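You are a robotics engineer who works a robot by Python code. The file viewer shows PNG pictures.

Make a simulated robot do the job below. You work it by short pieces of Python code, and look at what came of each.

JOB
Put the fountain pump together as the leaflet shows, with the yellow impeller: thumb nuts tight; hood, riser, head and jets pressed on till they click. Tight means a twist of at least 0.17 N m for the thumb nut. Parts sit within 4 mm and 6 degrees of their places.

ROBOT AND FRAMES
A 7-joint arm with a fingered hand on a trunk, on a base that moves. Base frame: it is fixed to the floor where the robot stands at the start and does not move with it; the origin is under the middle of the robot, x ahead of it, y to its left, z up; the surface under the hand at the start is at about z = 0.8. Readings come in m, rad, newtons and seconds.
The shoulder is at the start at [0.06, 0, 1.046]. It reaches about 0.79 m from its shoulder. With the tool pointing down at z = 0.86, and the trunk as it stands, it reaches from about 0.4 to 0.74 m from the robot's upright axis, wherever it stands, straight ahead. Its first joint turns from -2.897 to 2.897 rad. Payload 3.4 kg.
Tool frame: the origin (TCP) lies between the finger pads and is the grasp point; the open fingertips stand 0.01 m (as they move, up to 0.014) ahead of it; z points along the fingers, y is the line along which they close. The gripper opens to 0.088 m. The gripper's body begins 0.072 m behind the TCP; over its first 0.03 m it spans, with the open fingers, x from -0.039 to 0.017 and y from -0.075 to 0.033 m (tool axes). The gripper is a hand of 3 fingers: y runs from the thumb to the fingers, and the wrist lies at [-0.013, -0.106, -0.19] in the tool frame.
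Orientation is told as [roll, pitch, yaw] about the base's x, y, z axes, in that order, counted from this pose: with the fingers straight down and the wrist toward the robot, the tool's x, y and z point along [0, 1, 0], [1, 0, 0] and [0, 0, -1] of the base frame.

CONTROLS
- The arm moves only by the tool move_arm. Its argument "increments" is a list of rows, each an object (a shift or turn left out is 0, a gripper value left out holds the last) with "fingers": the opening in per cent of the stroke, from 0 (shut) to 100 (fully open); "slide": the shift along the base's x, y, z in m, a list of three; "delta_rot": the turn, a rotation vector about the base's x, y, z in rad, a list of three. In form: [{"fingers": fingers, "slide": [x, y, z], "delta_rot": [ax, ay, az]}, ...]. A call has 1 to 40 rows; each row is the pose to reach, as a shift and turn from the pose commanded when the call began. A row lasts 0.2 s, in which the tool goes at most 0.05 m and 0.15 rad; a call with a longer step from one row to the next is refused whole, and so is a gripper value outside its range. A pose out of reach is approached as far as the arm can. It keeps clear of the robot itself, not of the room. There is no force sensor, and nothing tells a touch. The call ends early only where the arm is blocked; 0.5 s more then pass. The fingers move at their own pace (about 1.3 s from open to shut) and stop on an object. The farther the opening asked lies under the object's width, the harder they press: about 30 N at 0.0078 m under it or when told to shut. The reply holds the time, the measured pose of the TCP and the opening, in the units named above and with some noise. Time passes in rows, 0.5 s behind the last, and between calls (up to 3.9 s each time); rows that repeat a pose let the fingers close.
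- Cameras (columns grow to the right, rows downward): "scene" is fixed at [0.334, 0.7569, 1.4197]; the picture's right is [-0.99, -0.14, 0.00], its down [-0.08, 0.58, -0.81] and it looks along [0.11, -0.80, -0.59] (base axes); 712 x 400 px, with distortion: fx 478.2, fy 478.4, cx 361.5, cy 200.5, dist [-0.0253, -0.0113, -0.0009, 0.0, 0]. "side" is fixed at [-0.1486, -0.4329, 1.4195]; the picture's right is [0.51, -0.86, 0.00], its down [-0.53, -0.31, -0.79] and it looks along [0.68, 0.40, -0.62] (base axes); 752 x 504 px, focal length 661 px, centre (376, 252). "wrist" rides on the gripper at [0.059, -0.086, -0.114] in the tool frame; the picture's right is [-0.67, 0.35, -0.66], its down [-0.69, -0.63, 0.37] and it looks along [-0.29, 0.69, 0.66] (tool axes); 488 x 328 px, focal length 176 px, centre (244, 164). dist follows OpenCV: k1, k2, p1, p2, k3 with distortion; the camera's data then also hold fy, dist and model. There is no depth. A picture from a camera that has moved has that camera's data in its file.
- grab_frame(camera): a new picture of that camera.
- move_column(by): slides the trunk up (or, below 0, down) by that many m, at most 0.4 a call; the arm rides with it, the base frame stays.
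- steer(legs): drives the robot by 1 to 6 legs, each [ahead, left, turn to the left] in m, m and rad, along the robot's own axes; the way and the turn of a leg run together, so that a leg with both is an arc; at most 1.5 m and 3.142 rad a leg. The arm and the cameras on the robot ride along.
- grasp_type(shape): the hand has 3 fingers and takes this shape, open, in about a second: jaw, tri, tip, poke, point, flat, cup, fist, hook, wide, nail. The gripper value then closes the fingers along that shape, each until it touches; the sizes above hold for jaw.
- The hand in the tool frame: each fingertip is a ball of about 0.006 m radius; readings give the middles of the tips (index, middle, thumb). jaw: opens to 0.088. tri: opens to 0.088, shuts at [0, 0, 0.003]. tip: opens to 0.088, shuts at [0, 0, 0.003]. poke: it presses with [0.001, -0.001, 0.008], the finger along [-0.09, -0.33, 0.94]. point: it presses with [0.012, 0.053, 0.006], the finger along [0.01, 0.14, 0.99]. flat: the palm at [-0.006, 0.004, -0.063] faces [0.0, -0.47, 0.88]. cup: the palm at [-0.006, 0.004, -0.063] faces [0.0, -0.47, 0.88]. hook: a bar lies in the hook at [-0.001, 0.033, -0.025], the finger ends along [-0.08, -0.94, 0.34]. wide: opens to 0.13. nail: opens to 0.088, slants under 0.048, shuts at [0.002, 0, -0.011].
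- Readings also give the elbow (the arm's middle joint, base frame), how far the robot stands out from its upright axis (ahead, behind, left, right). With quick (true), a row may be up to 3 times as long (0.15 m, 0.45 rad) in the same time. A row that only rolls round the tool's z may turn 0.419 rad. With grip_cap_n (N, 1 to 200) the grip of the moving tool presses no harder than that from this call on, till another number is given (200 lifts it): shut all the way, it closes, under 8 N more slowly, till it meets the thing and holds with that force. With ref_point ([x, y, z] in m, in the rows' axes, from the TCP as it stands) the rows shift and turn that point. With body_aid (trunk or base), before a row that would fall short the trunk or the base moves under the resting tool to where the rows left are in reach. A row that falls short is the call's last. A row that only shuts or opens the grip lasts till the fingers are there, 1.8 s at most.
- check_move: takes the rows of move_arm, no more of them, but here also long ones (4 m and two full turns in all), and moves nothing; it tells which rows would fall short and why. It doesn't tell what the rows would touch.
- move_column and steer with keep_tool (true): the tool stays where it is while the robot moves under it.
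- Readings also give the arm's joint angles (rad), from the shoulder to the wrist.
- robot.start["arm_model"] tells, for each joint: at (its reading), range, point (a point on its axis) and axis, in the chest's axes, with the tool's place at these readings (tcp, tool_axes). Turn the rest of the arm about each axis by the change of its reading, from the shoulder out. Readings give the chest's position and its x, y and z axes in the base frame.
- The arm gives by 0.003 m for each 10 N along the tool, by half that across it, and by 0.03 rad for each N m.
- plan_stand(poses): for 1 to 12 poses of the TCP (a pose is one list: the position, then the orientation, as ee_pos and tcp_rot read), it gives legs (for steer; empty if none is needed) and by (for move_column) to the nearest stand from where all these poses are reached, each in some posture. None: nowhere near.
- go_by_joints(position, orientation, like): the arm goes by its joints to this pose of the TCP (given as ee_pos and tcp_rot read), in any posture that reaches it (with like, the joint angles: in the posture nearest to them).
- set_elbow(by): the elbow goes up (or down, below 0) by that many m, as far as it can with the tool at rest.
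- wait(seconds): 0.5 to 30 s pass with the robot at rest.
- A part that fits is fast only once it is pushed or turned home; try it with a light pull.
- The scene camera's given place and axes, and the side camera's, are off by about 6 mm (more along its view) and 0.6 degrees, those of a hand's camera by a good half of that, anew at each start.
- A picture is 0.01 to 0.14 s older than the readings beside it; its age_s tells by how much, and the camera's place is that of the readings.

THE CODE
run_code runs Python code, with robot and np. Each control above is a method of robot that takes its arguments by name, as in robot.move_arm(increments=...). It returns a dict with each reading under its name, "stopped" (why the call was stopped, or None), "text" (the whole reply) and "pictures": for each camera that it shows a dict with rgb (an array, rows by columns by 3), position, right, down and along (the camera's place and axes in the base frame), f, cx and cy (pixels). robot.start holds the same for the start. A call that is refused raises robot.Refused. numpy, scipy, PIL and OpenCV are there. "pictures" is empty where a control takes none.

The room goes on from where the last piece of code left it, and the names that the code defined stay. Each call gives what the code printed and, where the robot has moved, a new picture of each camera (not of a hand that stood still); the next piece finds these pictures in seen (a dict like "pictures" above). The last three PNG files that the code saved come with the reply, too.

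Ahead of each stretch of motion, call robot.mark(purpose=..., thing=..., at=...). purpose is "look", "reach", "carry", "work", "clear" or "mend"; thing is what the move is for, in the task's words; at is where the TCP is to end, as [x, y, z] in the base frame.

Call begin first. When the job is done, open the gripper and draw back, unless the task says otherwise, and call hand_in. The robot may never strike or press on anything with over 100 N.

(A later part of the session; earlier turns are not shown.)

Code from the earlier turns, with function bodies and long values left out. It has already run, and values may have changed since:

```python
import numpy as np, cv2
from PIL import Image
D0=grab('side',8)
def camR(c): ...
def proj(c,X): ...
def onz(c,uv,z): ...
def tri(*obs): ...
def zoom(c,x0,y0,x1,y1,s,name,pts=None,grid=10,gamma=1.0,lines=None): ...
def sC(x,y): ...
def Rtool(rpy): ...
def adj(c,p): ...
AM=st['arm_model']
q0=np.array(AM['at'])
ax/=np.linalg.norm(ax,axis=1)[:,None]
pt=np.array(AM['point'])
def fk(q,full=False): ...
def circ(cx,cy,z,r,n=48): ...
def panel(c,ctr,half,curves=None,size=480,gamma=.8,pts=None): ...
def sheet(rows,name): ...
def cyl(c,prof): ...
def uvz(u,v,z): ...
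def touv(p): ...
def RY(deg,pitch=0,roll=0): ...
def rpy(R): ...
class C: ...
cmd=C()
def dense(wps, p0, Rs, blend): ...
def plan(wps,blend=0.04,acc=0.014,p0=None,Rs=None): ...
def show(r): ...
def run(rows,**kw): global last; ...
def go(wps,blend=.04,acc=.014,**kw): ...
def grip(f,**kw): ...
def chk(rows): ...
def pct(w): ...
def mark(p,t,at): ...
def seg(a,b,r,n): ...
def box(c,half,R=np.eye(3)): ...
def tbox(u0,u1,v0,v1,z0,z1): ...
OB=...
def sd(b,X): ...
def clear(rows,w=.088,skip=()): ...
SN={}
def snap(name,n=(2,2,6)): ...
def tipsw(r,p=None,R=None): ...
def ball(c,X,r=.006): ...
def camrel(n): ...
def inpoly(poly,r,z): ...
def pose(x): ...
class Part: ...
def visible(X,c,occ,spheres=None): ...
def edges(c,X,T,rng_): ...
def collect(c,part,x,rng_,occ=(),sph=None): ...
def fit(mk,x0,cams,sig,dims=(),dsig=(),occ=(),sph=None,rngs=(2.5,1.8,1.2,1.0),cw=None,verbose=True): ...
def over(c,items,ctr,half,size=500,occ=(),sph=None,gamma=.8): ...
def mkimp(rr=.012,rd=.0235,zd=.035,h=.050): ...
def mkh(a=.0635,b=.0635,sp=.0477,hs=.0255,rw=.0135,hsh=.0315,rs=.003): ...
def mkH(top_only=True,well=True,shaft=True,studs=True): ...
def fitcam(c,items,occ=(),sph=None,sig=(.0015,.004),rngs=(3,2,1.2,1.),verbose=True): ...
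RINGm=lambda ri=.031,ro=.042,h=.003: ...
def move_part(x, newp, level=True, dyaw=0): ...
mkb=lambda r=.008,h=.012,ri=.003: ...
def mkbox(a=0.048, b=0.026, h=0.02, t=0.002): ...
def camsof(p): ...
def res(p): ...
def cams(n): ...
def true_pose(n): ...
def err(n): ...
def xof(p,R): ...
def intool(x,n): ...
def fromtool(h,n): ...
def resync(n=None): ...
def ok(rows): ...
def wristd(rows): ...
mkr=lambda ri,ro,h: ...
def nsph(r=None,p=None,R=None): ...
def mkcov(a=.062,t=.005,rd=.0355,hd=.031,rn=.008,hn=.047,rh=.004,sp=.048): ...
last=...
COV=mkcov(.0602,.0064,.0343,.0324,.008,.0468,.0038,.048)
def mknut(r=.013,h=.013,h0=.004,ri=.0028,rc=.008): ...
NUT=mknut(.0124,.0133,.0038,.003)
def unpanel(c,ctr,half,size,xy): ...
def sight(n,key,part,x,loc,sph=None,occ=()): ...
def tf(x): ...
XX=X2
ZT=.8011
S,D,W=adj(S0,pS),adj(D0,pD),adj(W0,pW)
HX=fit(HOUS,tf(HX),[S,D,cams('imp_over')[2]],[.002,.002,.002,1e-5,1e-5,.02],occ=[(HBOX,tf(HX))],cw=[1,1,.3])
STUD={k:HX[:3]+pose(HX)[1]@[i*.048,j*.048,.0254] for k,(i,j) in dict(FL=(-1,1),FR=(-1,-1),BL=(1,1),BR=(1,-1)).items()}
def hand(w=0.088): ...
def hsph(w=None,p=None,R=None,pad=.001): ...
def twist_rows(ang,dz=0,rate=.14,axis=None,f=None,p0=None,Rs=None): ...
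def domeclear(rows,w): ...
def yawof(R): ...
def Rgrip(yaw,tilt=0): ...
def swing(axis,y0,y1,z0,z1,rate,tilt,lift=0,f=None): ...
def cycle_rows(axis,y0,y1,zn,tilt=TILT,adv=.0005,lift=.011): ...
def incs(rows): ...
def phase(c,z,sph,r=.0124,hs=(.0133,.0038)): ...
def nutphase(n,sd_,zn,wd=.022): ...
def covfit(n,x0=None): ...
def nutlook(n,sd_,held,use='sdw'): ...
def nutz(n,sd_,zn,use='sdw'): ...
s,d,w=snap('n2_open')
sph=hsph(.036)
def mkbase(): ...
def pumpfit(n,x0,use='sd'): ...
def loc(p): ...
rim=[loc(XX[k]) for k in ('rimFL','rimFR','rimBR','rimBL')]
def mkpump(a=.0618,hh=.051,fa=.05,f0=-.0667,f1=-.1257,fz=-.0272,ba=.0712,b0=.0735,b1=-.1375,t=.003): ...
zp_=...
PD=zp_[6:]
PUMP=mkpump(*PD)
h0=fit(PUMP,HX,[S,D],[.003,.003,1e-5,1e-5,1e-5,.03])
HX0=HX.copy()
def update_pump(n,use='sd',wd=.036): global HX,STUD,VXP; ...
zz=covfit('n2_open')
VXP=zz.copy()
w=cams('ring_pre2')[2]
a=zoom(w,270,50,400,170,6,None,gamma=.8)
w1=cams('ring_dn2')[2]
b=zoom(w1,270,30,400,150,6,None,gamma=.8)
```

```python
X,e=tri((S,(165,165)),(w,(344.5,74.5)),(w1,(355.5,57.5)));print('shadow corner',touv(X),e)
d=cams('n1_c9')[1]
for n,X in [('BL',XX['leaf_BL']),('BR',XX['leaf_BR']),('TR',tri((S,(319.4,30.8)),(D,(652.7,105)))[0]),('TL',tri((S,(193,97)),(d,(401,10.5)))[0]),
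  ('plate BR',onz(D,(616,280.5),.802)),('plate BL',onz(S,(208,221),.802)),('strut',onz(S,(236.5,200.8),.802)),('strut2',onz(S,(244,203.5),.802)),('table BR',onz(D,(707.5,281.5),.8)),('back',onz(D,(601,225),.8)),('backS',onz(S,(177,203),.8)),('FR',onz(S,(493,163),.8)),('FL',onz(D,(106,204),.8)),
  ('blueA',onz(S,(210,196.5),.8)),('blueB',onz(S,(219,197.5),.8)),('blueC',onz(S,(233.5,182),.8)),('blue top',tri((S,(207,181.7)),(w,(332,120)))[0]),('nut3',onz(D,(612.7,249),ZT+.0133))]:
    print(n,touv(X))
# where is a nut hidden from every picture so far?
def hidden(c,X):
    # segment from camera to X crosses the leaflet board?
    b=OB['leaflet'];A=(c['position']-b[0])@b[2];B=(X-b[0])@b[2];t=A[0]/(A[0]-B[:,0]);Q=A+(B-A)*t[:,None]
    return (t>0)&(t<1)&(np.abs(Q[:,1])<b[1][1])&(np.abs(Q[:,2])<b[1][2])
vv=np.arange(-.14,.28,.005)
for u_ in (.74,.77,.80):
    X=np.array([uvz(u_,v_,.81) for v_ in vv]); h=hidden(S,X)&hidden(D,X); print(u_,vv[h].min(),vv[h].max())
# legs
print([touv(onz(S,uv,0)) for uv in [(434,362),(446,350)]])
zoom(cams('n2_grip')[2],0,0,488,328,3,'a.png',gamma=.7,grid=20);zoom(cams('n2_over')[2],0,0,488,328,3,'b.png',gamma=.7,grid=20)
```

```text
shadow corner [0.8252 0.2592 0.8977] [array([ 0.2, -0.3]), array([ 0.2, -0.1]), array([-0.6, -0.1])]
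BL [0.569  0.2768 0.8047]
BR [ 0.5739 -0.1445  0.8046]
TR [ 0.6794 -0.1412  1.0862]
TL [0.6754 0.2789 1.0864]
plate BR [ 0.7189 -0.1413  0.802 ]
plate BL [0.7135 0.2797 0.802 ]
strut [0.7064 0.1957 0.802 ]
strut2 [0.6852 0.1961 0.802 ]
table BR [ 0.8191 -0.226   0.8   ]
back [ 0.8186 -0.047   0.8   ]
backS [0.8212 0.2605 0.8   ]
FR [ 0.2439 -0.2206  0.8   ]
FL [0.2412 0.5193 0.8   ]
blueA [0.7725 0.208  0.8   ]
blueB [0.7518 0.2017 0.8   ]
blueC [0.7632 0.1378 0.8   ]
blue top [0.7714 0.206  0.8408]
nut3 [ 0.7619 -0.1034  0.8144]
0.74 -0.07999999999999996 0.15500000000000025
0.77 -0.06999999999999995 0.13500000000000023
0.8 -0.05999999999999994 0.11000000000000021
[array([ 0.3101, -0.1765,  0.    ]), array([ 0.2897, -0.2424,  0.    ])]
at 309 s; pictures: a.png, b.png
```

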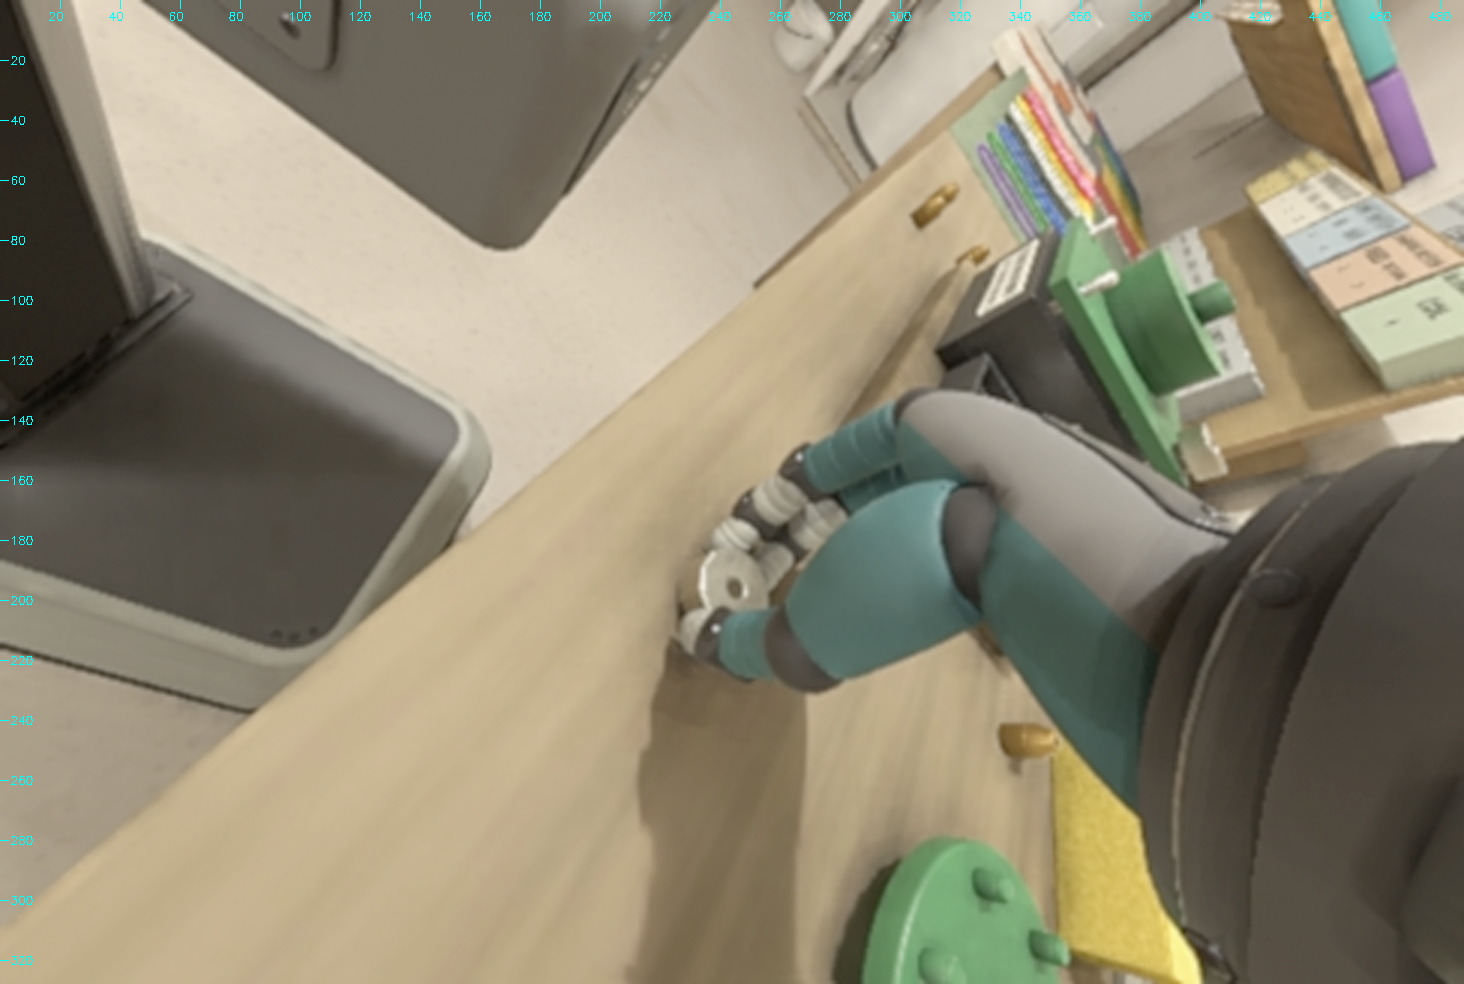

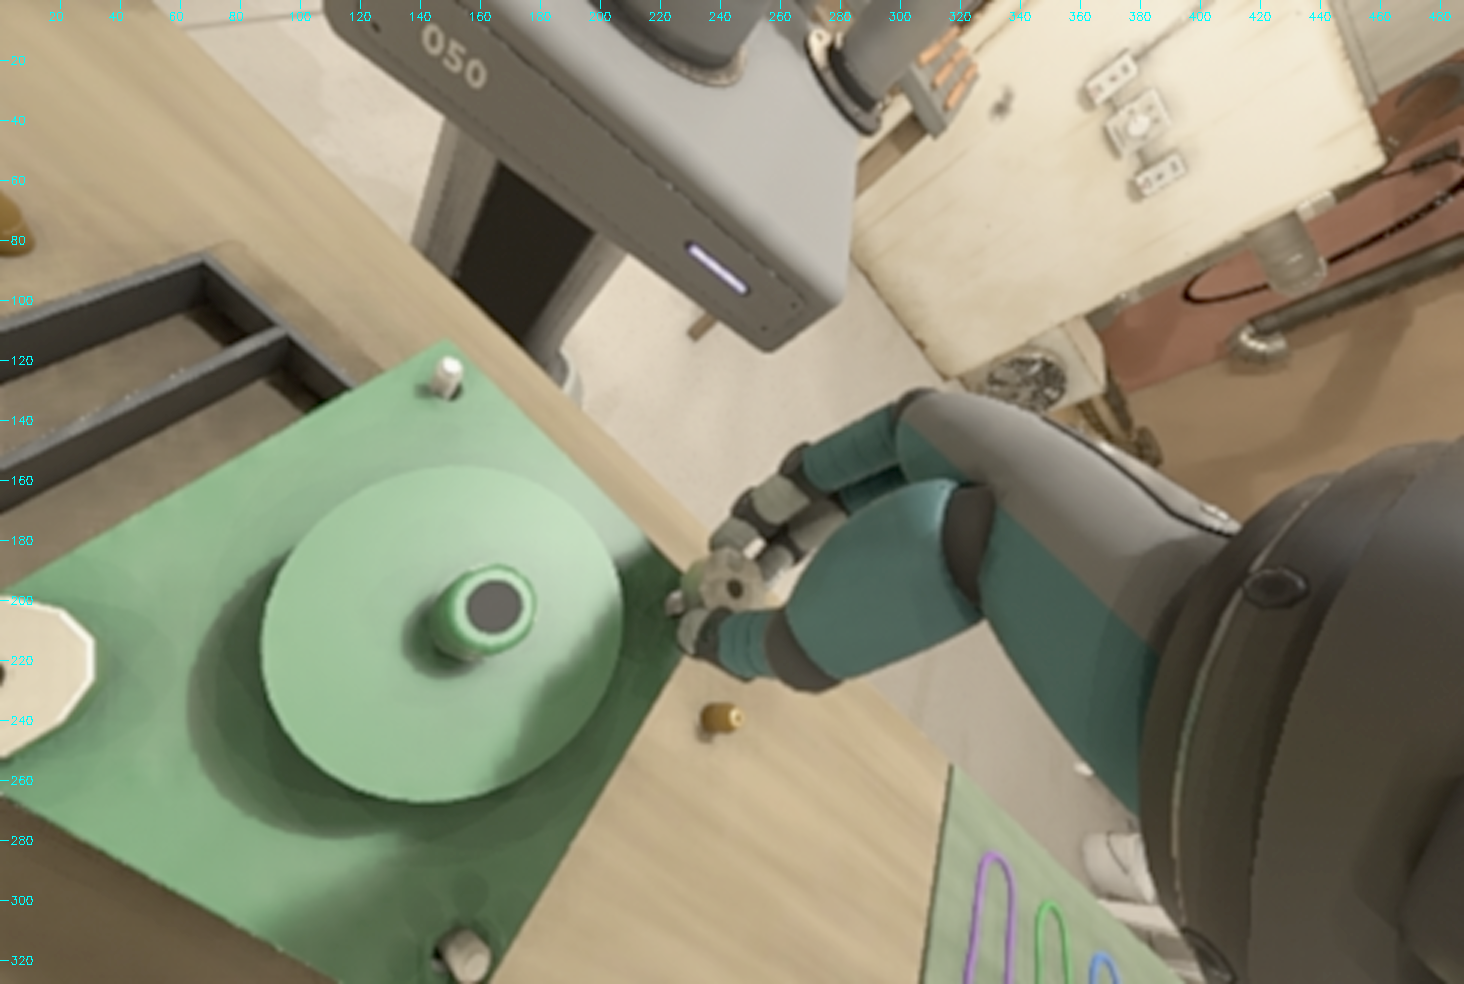

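```python
def rrect(x0,x1,y0,y1,r,z):
    pts=[]
    for cx,cy,a0 in ((x1-r,y1-r,0),(x0+r,y1-r,90),(x0+r,y0+r,180),(x1-r,y0+r,270)):
        for a in np.radians(np.linspace(a0,a0+90,7)): pts.append([cx+r*np.cos(a),cy+r*np.sin(a),z])
    return np.array(pts+pts[:1])
def densify(C,n=12): return np.vstack([np.linspace(C[i],C[i+1],n) for i in range(len(C)-1)])
def front(c,C): C=densify(C); return C[(C-c['position'])@camR(c)[2]>.05]
cur=[rrect(-.245,.245,-.238,.238,.07,.05),rrect(-.23,.23,-.222,.222,.06,.2),rrect(-.12,.185,-.1,.2,.02,.885),rrect(-.12,.185,-.1,.2,.02,.828)]
legs=[np.array([uvz(u_,v_,0),uvz(u_,v_,.76)]) for u_,v_ in [(.265,-.1765),(.31,-.1765),(.265,-.22),(.265,.475),(.31,.475),(.265,.515)]]
for c,nm,bx,sc in ((S,'a.png',(400,150,712,400),4),(cams('n2_grip')[2],'b.png',(0,0,260,260),4),(D,'c.png',(100,190,330,504),4)):
    pts=np.vstack([proj(c,front(c,C)) for C in cur+legs+[np.linspace(l[0],l[1],8) for l in legs] if len(front(c,C))]); zoom(c,*bx,sc,nm,pts=pts[np.abs(pts).max(1)<2000],gamma=.7,grid=20)
```

```text
at 309 s; pictures: a.png, b.png, c.png
```

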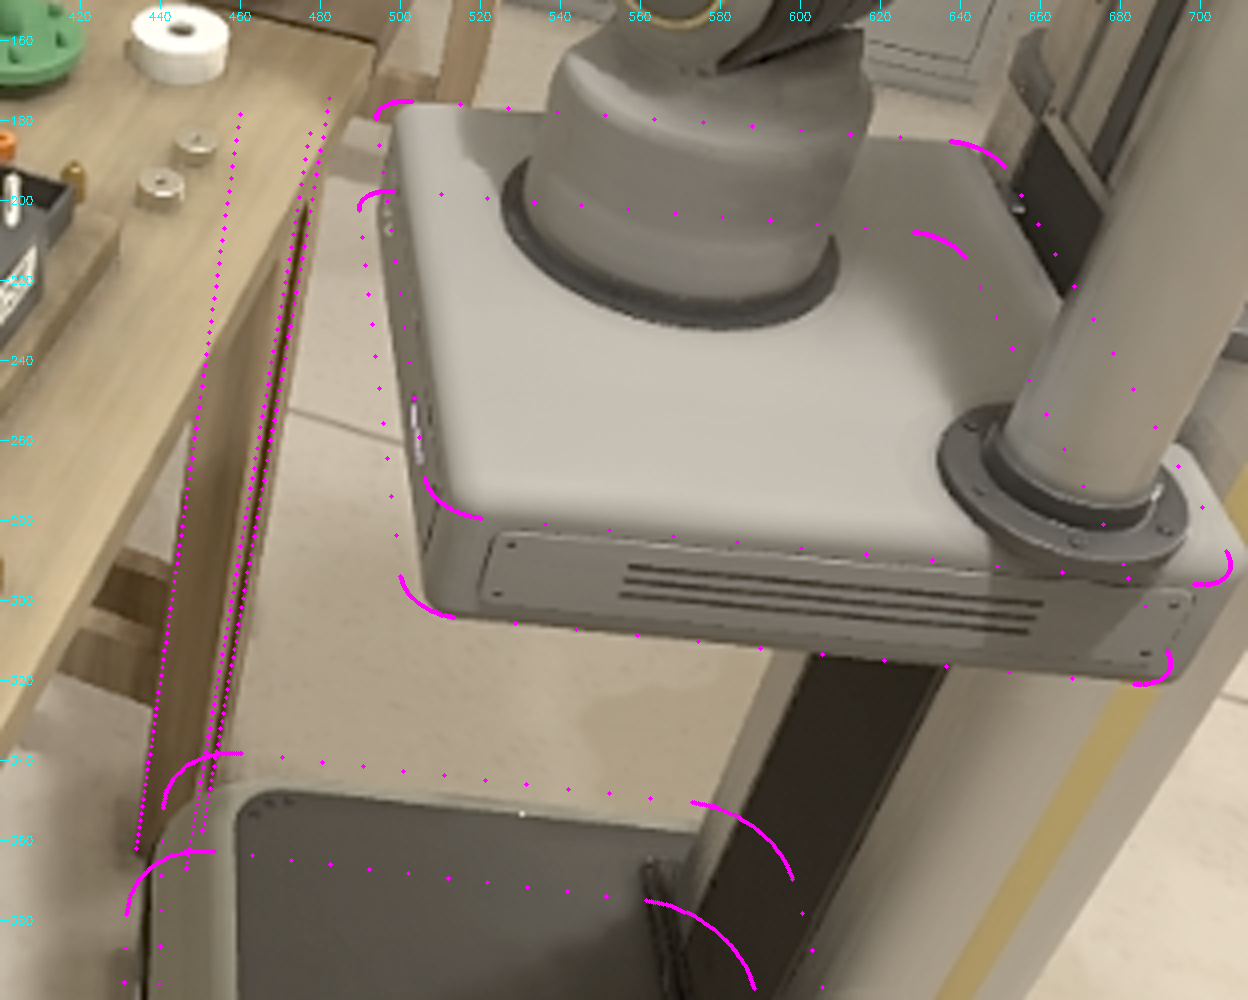

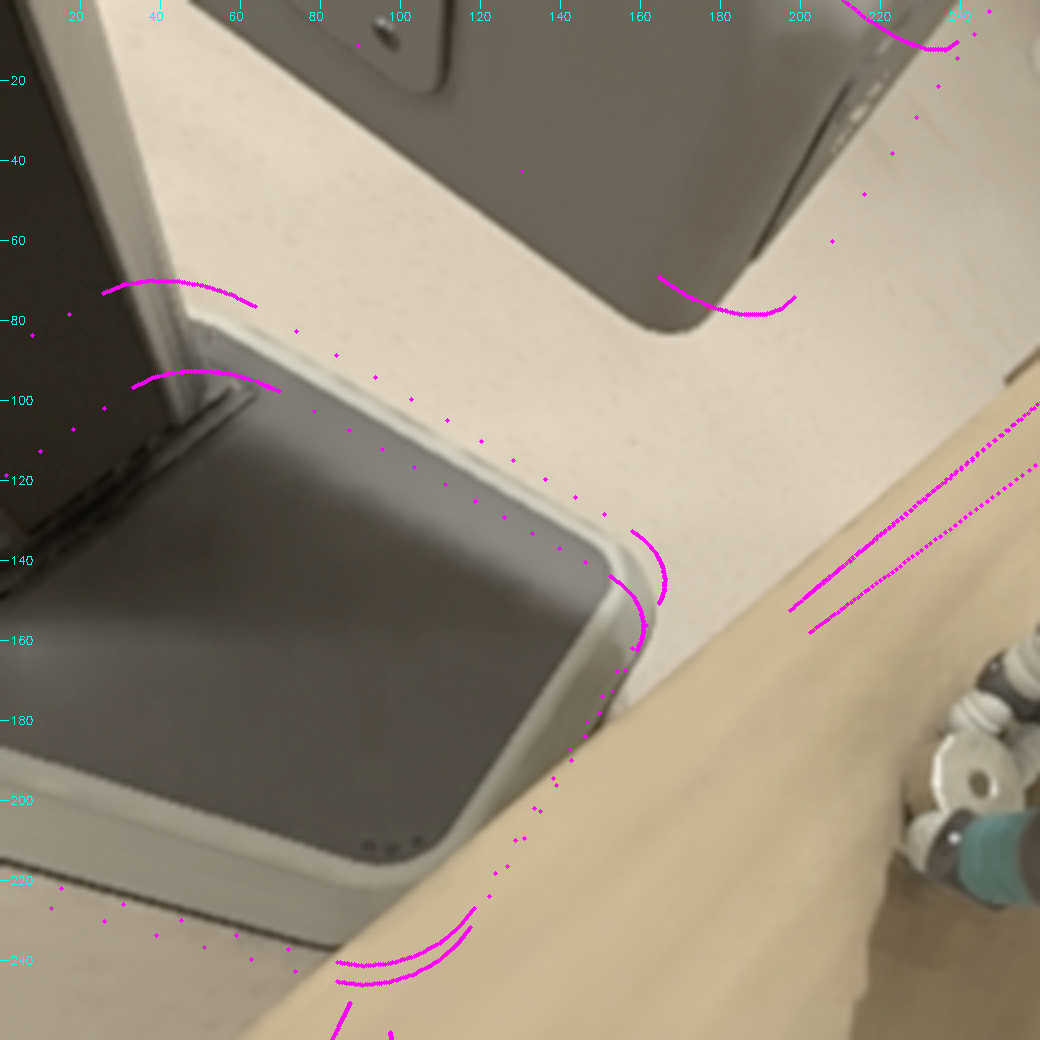

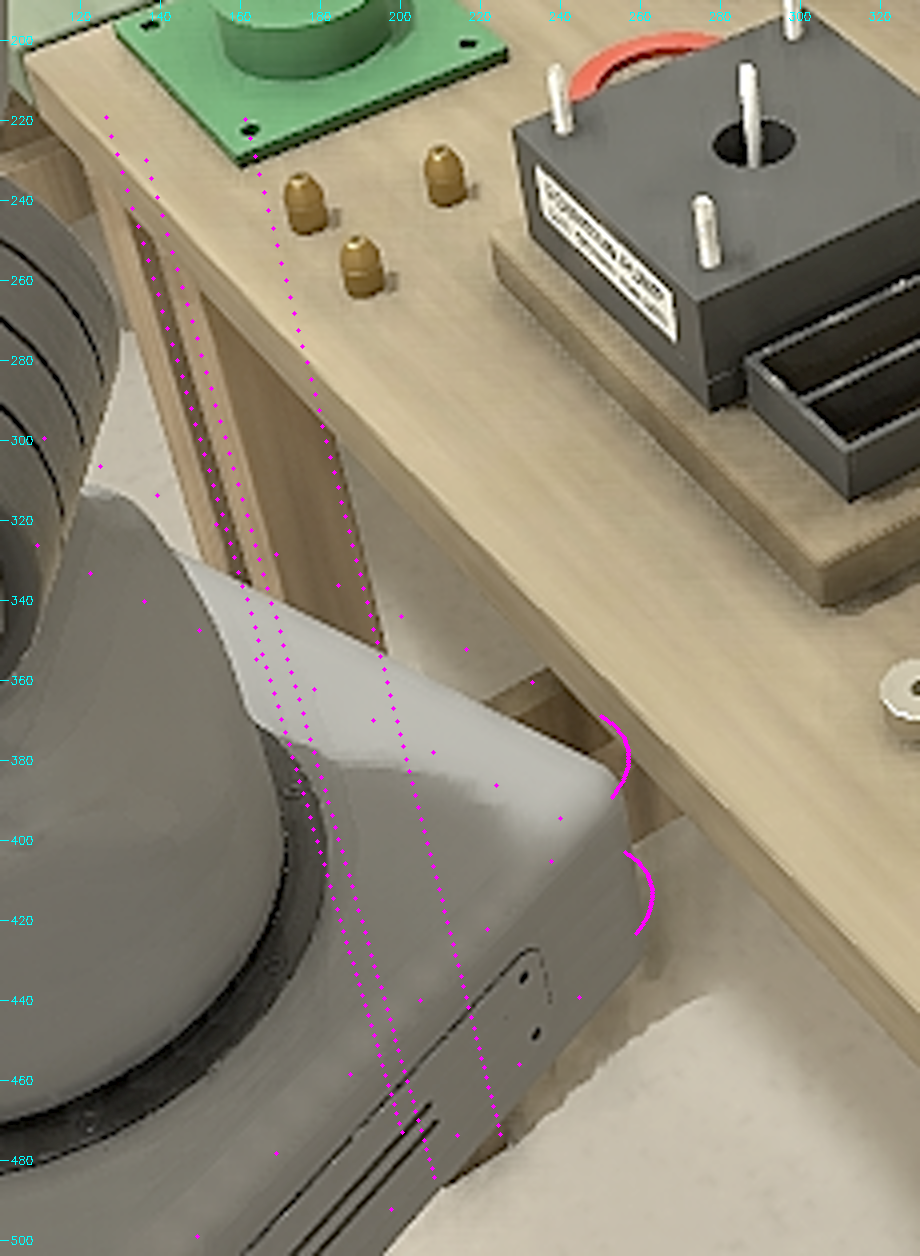

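```python
import inspect, types
names=[k for k,v in globals().items() if isinstance(v,types.FunctionType) and v.__module__ in (None,'__main__',globals().get('__name__'))]
import dis
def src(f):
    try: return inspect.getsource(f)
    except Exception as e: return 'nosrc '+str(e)
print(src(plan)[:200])
print(cmd, type(cmd), last.keys() if isinstance(last,dict) else last)
print(robot.start.keys())
print(robot.start['arm_model'])
print({k:v for k,v in last.items() if k not in ('pictures',)})
print(type(OB), OB.keys() if isinstance(OB,dict) else len(OB))
s,d,w=snap('c0')
from PIL import Image
Image.fromarray(np.clip(s['rgb'],0,255).astype('uint8')).resize((1424,800),Image.LANCZOS).save('s.png')
Image.fromarray(np.clip(d['rgb'],0,255).astype('uint8')).resize((1504,1008),Image.LANCZOS).save('d.png')
Image.fromarray(np.clip(w['rgb'],0,255).astype('uint8')).resize((976,656),Image.LANCZOS).save('w.png')
```

```text
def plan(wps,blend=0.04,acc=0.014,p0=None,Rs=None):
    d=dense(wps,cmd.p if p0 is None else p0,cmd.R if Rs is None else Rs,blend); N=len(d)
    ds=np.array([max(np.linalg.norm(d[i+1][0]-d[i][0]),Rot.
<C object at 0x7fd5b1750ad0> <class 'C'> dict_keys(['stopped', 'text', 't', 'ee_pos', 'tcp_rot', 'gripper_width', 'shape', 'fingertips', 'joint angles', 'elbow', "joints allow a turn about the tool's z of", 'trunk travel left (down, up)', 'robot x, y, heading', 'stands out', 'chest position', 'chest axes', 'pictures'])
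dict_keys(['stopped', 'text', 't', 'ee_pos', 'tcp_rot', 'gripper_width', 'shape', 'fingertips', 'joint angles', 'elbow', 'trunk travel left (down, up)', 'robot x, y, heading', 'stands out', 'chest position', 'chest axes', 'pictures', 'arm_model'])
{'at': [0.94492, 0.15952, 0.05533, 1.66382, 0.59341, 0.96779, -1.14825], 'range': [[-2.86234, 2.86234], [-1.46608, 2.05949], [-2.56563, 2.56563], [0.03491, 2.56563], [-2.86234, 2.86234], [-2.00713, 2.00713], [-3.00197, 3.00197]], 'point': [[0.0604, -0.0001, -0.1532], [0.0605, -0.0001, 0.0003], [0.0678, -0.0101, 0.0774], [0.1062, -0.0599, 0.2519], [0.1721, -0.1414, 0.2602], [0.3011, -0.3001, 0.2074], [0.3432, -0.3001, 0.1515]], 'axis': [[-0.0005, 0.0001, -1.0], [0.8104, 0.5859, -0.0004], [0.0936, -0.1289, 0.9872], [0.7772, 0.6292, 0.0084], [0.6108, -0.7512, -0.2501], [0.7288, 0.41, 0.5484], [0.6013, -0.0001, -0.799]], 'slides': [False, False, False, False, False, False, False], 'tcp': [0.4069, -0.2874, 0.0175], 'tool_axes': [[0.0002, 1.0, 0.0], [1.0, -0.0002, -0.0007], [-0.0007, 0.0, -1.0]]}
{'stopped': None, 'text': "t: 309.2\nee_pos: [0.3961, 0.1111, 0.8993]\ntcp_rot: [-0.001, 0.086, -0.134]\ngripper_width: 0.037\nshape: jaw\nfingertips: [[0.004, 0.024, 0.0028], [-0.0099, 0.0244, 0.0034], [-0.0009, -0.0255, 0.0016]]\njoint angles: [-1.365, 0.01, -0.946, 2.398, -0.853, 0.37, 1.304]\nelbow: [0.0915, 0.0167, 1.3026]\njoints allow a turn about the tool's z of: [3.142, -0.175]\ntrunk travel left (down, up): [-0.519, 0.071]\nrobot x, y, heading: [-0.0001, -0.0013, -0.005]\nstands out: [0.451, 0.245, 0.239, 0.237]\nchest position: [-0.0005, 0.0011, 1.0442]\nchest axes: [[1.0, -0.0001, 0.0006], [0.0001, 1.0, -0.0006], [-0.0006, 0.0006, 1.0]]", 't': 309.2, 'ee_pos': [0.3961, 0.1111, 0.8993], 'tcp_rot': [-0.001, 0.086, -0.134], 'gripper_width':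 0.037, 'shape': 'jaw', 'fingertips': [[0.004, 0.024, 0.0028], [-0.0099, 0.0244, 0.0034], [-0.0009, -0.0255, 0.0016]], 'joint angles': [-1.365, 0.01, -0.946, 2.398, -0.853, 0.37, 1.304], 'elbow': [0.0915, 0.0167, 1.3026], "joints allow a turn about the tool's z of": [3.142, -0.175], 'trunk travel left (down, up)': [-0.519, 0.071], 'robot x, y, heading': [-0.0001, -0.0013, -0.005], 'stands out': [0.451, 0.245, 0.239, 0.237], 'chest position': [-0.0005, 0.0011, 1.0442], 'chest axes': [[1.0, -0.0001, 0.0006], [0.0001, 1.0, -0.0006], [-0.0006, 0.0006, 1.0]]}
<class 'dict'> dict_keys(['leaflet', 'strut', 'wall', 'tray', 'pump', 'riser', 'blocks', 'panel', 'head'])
at 309 s; pictures: s.png, d.png, w.png
```

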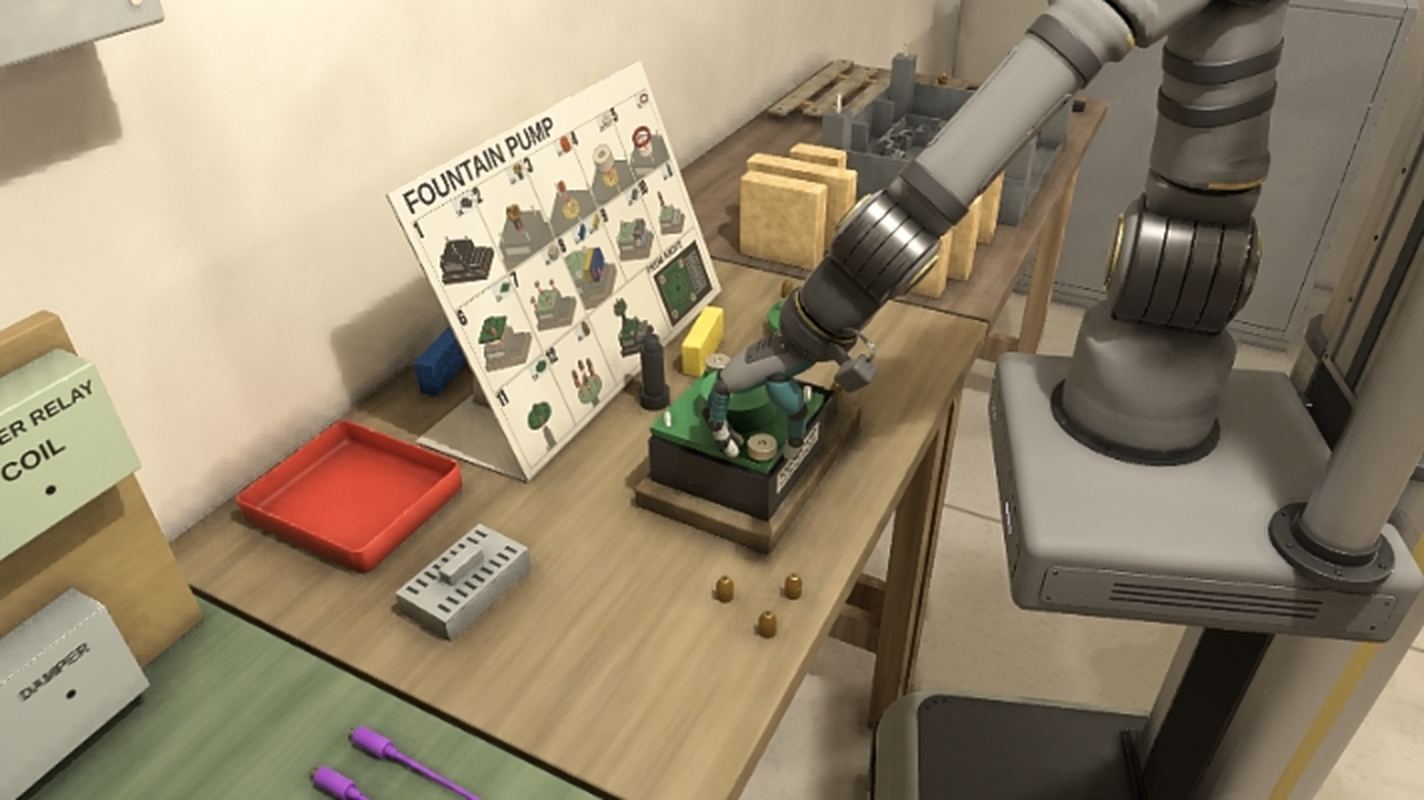

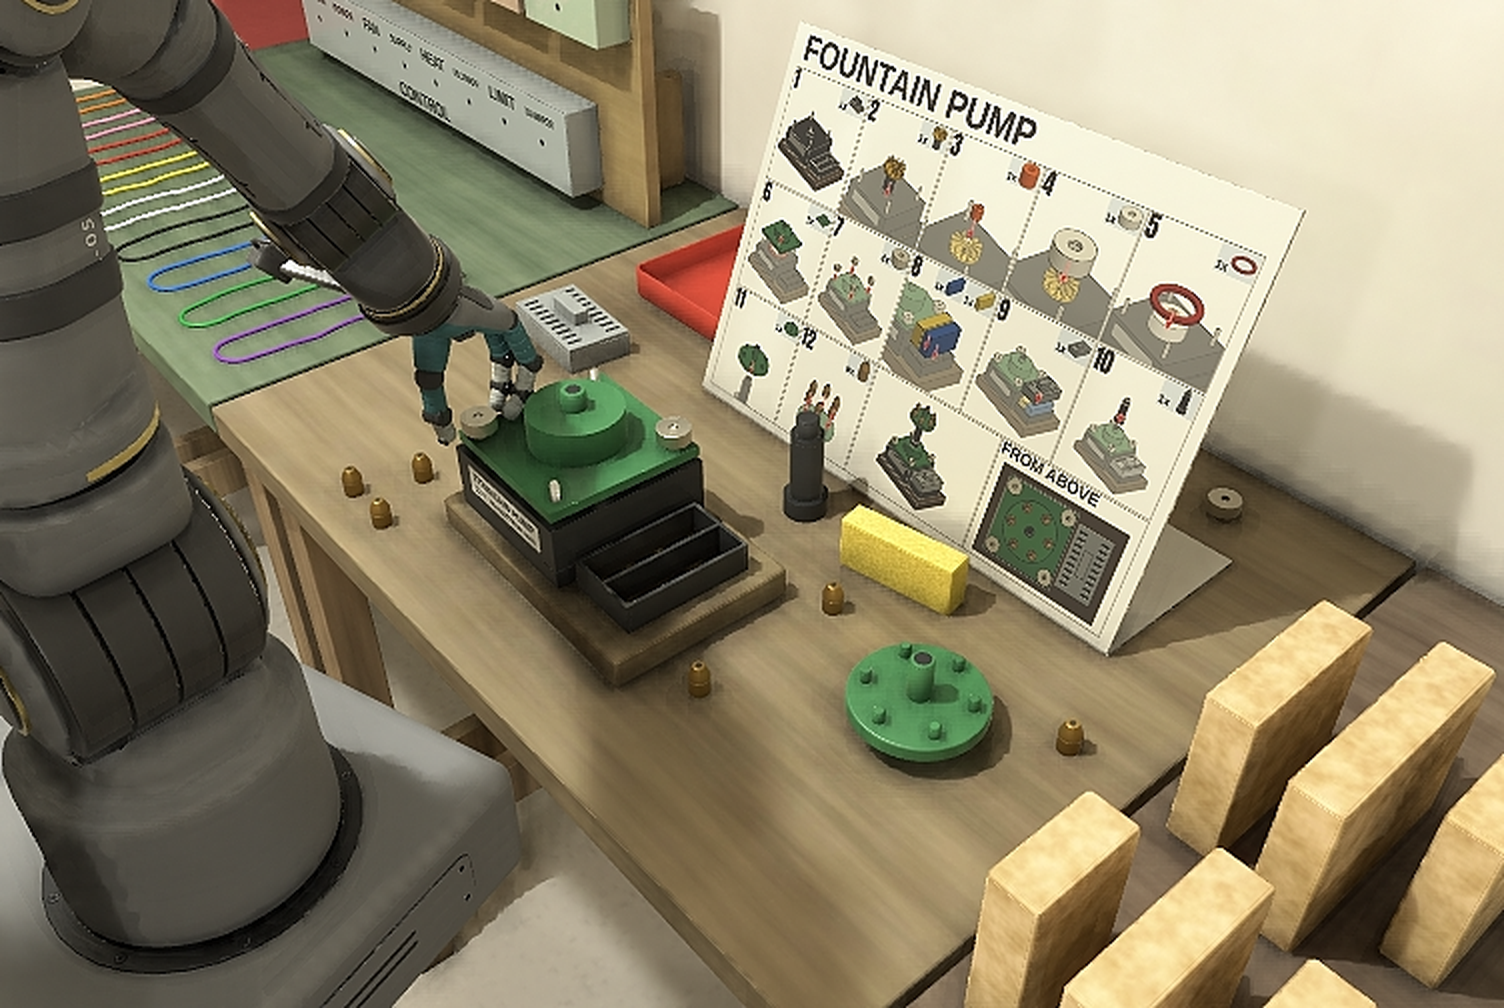

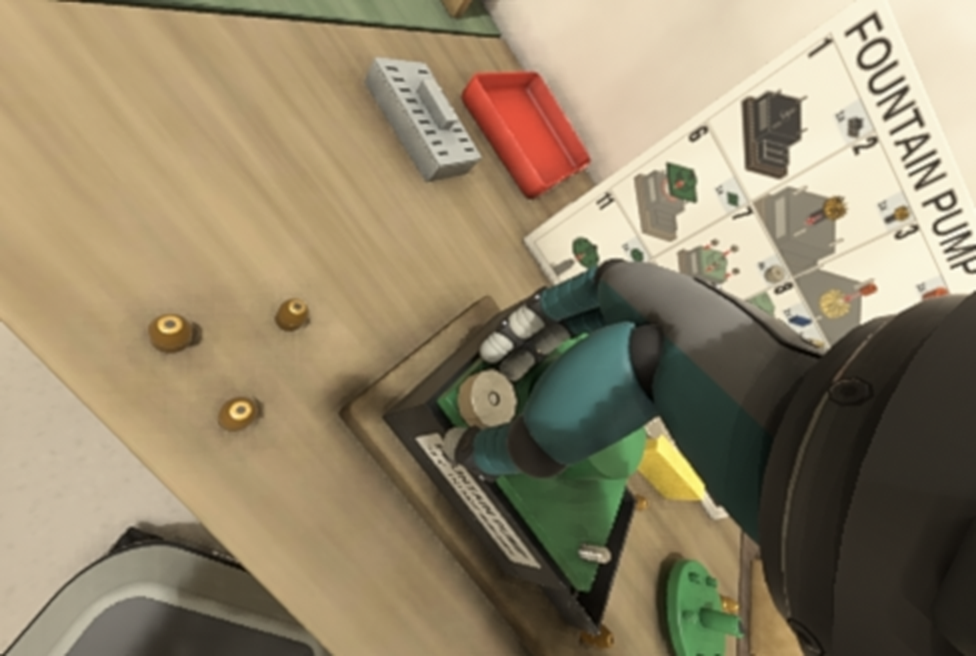

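```python
for k,b in OB.items(): print(k,touv(b[0]).round(3),b[1].round(3))
from scipy.optimize import minimize, least_squares
AX=np.array(ax,float);AX/=np.linalg.norm(AX,axis=1)[:,None];PT=np.array(pt,float);Q0=np.array(q0,float);RNG=np.array(AM['range'])
KK=[np.array([[0,-a[2],a[1]],[a[2],0,-a[0]],[-a[1],a[0],0]]) for a in AX];KK2=[k@k for k in KK];I3=np.eye(3)
TCP0=np.array(AM['tcp']);TA0=np.array(AM['tool_axes']).T
def Rz_(a): c,s=np.cos(a),np.sin(a); return np.array([[c,-s,0],[s,c,0],[0,0,1]])
def fkw(q,B):
    # B=(x,y,heading,chest z) in base frame
    R=Rz_(B[2]);t=np.array([B[0],B[1],B[3]]);pts=[];axs=[]
    for i in range(7):
        pts.append(R@PT[i]+t);axs.append(R@AX[i]);d=q[i]-Q0[i]
        Ri=I3+np.sin(d)*KK[i]+(1-np.cos(d))*KK2[i]
        t=t+R@(PT[i]-Ri@PT[i]);R=R@Ri
    return R@TCP0+t,R@TA0,np.array(pts),np.array(axs)
def Bof(r):
    c=r['chest position'];a=r['chest axes'][0];return np.array([c[0],c[1],np.arctan2(a[1],a[0]),c[2]])
def armsph(pts,axs):
    s,e,w=pts[1],pts[3],pts[5];o=[]
    for t in np.linspace(0,1,6): o.append([*(s+(e-s)*t),.056])
    for t in np.linspace(.1,.8,9): o.append([*(e+(w-e)*t),.045 if t<.35 else .036])
    o.append([*(e+(w-e)*.88),.038])
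    for t in (-.018,0,.018): o.append([*(w+axs[5]*t),.043])
    return np.array(o)
qn=np.array(last['joint angles']);Bn=Bof(last);p_,R_,pts,axs=fkw(qn,Bn);print(p_,last['ee_pos'],pts[3],last['elbow'],np.linalg.norm(pts[3]-pts[1]),np.linalg.norm(pts[5]-pts[3]))
A_=np.vstack([armsph(pts,axs),np.c_[p_+hand(.036)[:,:3]@R_.T,hand(.036)[:,3]]])
def drawsph(c,A_,sc=2,extra=()):
    im=cv2.resize(c['rgb'],None,fx=sc,fy=sc,interpolation=cv2.INTER_CUBIC)
    for X in A_:
        dd=(X[:3]-c['position'])@camR(c)[2]
        if dd<.05: continue
        uv=(proj(c,X[:3])[0]+.5)*sc
        if np.abs(uv).max()<5000: cv2.circle(im,(int(uv[0]),int(uv[1])),int(X[3]*c['f']/dd*sc),(255,0,255),1,cv2.LINE_AA)
    for C_ in extra: cv2.polylines(im,[np.round((proj(c,C_)+.5)*sc).astype(np.int32)],False,(0,255,255),1,cv2.LINE_AA)
    return im
s,d,w=cams('c0')
ex=[densify(rrect(-.12,.177,-.1,.2,.03,z)) for z in (.828,.885)]+[densify(rrect(-.245,.245,-.24,.24,.06,z)) for z in (.05,.2)]
Image.fromarray(drawsph(s,A_,2,ex)).save('s.png');Image.fromarray(drawsph(d,A_,2,ex[:2])).save('d.png')
```

```text
leaflet [0.629 0.065 0.943] [0.003 0.212 0.153]
strut [0.686 0.065 0.875] [0.026 0.13  0.075]
wall [0.913 0.25  1.   ] [0.087 1.25  1.   ]
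tray [0.716 0.378 0.813] [0.084 0.073 0.013]
pump [0.385 0.182 0.84 ] [0.062 0.062 0.048]
riser [0.528 0.101 0.843] [0.014 0.014 0.043]
blocks [ 0.478 -0.401  0.862] [0.162 0.149 0.062]
panel [0.765 0.818 0.975] [0.065 0.283 0.175]
head [ 0.438 -0.101  0.815] [0.036 0.036 0.012]
[0.3964 0.1118 0.8994] [0.3961, 0.1111, 0.8993] [0.0919 0.0174 1.3046] [0.0915, 0.0167, 1.3026] 0.2626155611151435 0.3125100886635284
at 309 s; pictures: s.png, d.png
```

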